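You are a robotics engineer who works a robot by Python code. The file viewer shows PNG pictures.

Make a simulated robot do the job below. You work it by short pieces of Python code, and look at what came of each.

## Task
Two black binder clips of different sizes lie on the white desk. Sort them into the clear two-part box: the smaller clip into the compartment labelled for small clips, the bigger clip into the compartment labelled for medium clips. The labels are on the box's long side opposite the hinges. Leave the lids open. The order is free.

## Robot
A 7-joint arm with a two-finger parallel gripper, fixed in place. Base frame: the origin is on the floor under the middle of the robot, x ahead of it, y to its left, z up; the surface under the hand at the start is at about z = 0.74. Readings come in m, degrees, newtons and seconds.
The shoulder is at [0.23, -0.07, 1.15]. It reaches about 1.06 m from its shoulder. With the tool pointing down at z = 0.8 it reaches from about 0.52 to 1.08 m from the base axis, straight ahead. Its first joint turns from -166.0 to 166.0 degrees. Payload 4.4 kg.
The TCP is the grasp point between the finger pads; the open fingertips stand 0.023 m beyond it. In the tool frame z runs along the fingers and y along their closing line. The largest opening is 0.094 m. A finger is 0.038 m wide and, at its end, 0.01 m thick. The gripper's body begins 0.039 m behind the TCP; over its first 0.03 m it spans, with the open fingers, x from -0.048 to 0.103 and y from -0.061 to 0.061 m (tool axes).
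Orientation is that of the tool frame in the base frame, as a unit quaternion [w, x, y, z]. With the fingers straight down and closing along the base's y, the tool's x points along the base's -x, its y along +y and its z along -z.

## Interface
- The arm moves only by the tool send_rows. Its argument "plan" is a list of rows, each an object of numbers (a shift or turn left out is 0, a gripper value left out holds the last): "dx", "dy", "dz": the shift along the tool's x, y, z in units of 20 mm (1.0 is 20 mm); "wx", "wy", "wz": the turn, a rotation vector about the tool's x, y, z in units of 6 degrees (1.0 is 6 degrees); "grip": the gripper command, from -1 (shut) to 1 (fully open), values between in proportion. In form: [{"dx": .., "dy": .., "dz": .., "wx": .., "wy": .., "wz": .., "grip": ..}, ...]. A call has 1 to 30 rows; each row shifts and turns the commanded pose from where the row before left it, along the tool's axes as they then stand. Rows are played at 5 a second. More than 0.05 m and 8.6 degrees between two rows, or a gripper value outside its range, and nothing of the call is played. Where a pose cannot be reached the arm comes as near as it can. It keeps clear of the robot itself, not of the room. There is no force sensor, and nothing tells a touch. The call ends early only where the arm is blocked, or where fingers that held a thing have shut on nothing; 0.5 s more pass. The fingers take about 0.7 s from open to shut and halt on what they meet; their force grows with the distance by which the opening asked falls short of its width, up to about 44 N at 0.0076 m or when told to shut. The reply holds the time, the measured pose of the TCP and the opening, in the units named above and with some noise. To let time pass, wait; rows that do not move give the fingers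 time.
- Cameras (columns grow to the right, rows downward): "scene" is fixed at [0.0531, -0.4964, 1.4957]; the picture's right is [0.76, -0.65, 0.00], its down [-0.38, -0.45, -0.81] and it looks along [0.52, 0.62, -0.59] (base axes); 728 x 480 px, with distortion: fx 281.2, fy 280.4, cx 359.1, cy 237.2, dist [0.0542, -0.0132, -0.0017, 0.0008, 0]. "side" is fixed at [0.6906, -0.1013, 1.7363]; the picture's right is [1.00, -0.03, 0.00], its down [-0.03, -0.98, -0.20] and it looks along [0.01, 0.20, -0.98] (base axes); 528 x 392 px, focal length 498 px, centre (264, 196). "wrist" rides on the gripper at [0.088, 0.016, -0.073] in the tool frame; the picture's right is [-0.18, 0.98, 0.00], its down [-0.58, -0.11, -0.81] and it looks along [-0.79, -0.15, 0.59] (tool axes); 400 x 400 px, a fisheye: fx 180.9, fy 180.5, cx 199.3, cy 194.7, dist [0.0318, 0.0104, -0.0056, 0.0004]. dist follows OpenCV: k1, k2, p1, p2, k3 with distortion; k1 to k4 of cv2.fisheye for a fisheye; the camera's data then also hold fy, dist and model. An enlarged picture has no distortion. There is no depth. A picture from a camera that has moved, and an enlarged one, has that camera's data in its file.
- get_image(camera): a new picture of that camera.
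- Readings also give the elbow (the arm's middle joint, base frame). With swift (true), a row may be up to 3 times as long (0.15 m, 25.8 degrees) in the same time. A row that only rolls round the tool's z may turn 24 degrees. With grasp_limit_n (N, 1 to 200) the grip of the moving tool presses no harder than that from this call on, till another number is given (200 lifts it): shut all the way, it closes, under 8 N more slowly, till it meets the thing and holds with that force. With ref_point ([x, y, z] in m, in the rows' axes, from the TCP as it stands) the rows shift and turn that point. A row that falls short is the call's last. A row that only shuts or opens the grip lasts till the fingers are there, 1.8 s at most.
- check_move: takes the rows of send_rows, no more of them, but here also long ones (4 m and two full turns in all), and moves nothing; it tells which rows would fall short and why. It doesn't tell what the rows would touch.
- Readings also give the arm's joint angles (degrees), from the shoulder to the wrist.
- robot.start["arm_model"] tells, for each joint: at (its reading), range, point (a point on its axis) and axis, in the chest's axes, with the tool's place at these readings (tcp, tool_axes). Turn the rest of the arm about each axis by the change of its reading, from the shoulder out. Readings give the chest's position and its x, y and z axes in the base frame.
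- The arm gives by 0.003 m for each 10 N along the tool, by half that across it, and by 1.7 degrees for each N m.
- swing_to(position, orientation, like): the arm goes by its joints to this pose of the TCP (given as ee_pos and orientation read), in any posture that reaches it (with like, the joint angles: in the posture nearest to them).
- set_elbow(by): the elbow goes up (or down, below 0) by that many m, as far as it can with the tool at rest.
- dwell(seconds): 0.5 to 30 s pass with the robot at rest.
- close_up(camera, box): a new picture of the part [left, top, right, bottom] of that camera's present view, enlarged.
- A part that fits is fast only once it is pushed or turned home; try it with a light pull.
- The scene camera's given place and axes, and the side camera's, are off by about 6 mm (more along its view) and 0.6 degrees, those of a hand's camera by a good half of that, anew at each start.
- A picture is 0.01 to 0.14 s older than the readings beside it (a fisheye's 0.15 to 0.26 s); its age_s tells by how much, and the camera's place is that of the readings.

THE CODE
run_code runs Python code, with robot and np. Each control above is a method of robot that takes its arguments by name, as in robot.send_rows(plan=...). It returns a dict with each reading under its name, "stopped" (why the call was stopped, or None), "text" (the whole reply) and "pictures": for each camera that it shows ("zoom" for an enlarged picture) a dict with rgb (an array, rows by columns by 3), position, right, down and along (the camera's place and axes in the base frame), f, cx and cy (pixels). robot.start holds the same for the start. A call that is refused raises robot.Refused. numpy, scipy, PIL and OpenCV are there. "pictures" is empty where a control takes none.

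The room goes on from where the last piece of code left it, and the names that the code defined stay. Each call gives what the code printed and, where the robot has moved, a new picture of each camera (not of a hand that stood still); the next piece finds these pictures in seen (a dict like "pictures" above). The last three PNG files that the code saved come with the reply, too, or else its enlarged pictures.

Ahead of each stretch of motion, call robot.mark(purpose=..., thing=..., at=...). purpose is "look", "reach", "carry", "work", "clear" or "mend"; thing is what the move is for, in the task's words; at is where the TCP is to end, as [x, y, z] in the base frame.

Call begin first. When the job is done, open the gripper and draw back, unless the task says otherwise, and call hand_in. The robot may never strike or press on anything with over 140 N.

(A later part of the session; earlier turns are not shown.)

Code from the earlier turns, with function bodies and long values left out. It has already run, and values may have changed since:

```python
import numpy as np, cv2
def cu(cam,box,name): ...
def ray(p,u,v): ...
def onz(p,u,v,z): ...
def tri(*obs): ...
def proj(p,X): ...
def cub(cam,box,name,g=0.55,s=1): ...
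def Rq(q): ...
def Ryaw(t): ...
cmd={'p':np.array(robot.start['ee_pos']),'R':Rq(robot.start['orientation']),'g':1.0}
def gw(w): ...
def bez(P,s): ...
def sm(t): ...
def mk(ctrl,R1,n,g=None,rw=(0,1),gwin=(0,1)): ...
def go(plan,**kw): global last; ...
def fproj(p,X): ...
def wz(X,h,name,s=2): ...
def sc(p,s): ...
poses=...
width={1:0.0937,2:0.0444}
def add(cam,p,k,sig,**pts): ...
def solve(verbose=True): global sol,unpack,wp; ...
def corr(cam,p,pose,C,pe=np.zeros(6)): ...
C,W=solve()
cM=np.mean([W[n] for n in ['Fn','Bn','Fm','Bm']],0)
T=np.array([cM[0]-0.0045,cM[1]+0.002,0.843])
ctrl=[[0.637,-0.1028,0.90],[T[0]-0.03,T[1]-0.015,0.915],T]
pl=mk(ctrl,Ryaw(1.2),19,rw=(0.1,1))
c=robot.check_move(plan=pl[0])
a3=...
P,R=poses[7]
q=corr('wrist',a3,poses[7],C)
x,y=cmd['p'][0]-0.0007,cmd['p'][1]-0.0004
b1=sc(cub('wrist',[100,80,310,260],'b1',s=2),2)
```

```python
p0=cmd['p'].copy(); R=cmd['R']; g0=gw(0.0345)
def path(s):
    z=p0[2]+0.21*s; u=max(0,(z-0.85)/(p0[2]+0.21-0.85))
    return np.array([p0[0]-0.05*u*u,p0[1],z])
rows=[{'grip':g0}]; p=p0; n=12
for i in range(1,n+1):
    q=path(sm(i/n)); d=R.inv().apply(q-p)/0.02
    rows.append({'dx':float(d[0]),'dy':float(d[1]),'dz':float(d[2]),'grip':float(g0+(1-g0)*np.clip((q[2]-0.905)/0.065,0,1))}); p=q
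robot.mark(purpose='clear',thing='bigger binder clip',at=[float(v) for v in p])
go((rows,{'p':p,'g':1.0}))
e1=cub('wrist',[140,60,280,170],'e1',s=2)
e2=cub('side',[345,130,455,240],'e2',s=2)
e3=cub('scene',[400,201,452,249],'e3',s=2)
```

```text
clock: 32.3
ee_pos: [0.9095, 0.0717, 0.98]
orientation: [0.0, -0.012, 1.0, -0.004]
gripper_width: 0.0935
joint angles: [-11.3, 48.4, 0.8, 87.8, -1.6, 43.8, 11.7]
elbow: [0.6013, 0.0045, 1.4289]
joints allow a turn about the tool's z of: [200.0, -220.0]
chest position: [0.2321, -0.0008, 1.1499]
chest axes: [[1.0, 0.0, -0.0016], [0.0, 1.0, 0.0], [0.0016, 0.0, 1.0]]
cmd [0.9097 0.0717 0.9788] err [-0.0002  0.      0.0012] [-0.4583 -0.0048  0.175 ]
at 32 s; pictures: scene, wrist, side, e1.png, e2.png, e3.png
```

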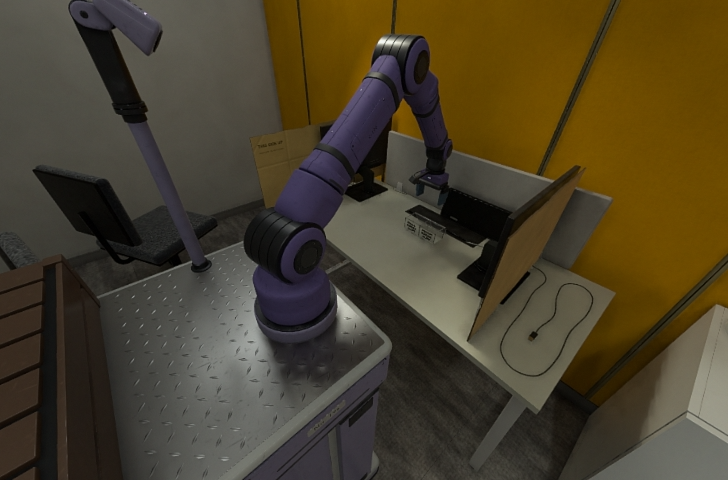

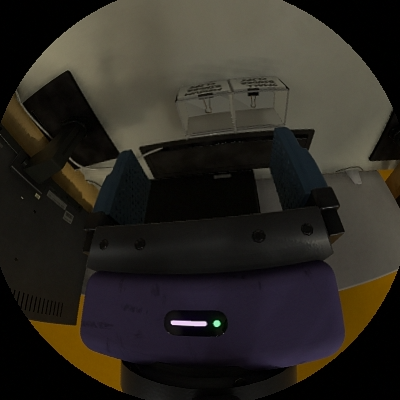

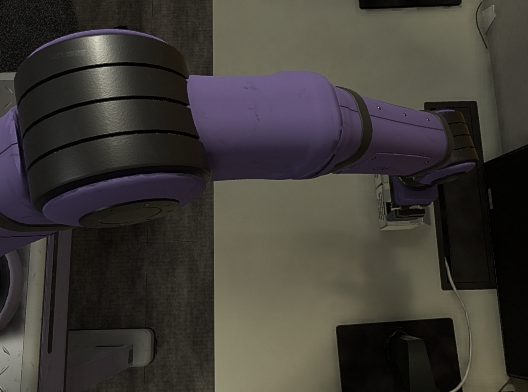

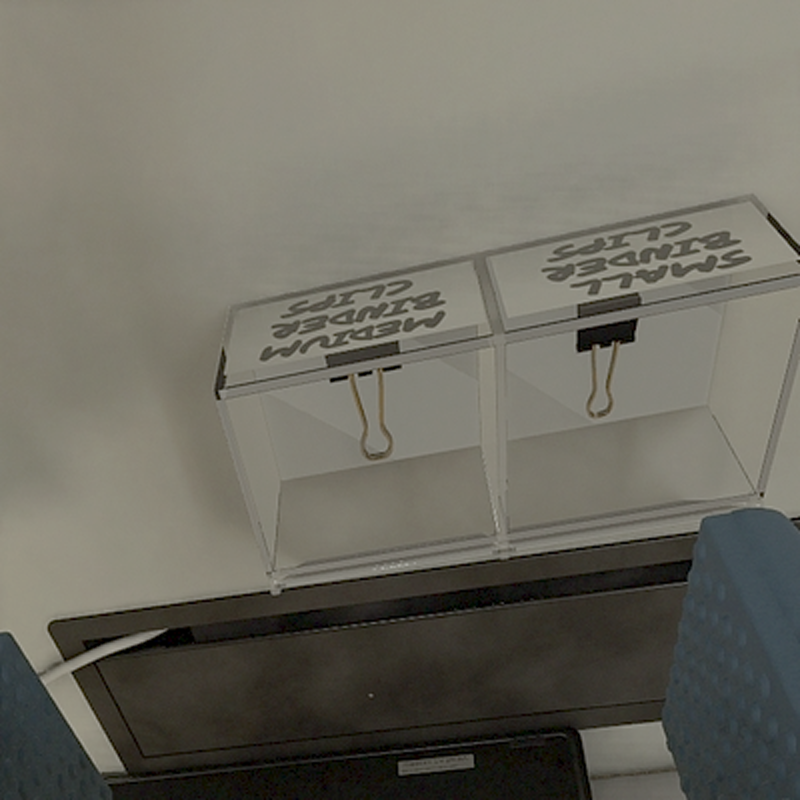

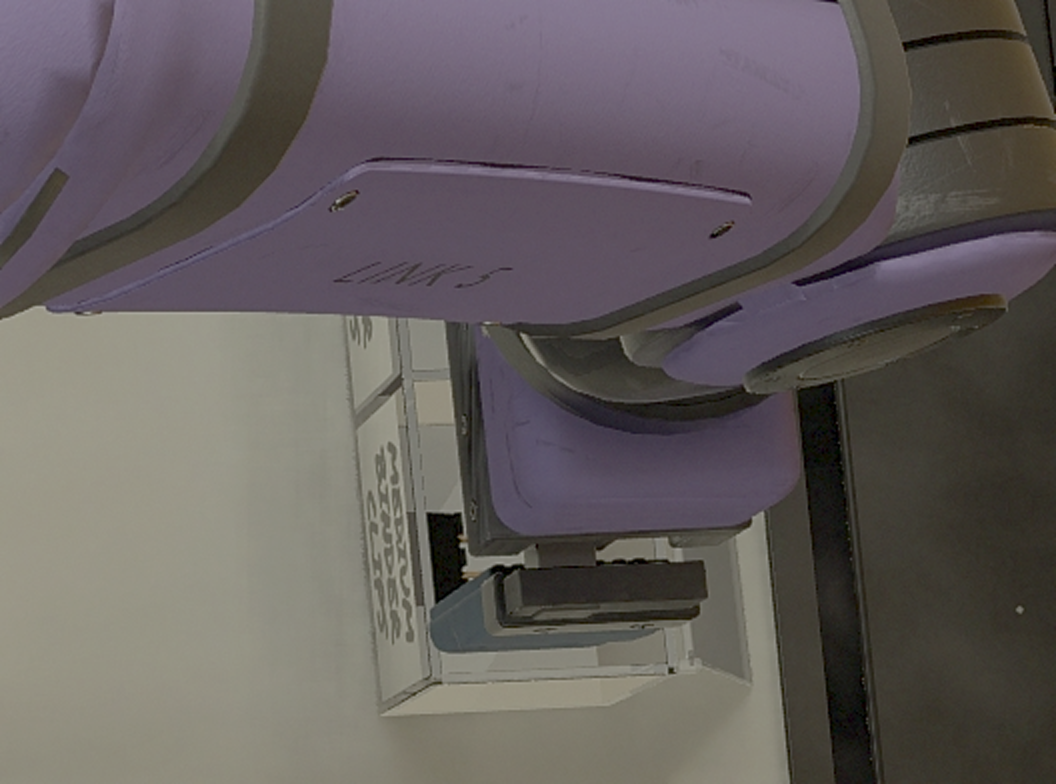

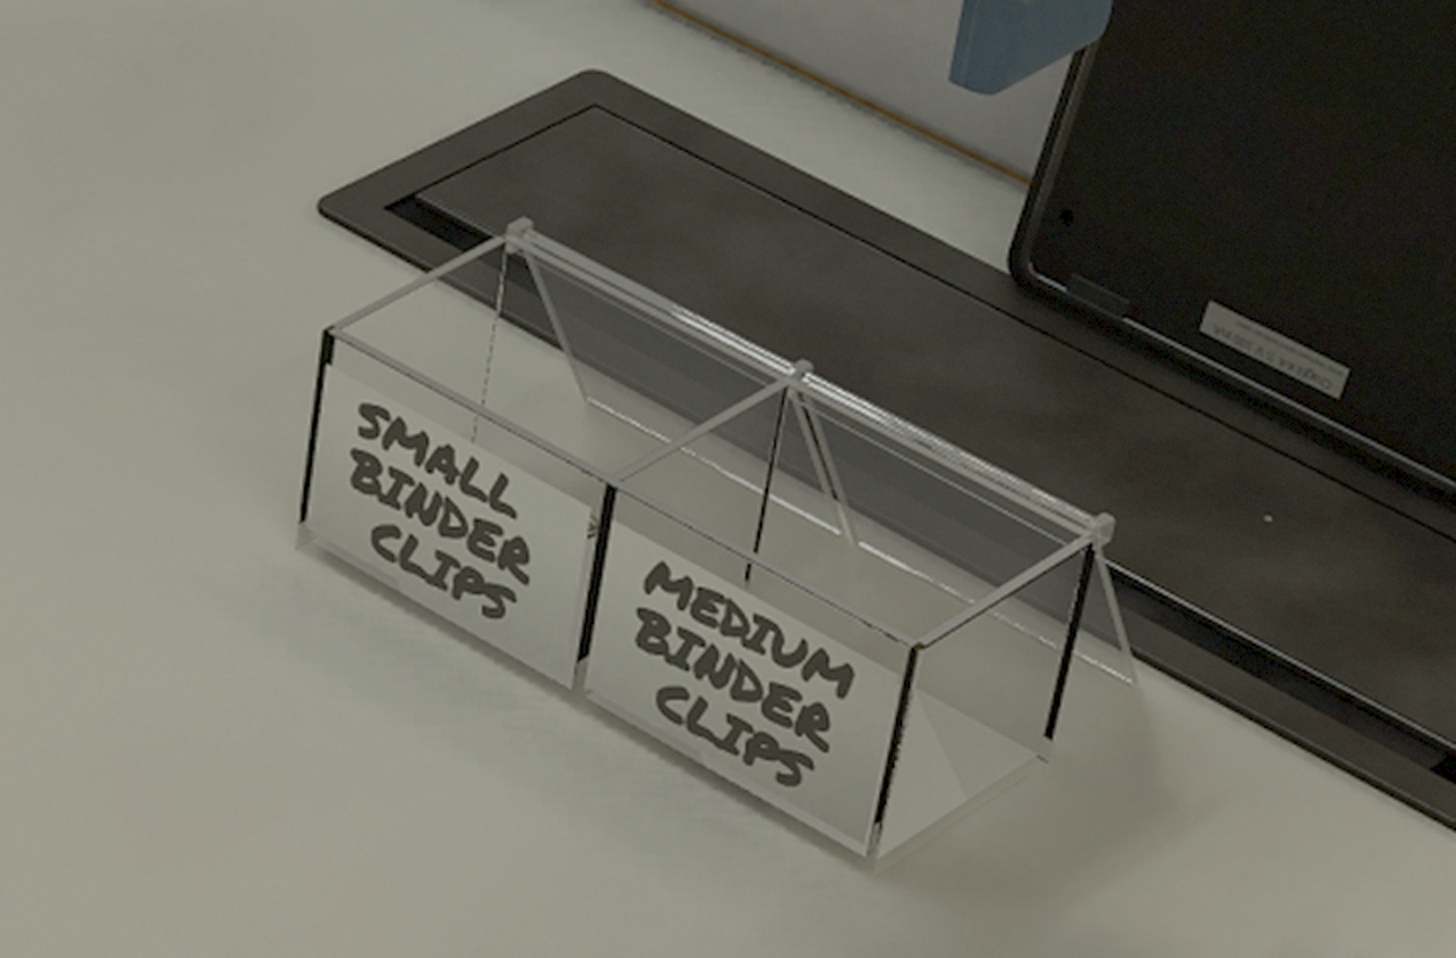

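Request:
hand_in()

```text
Handed in.
```

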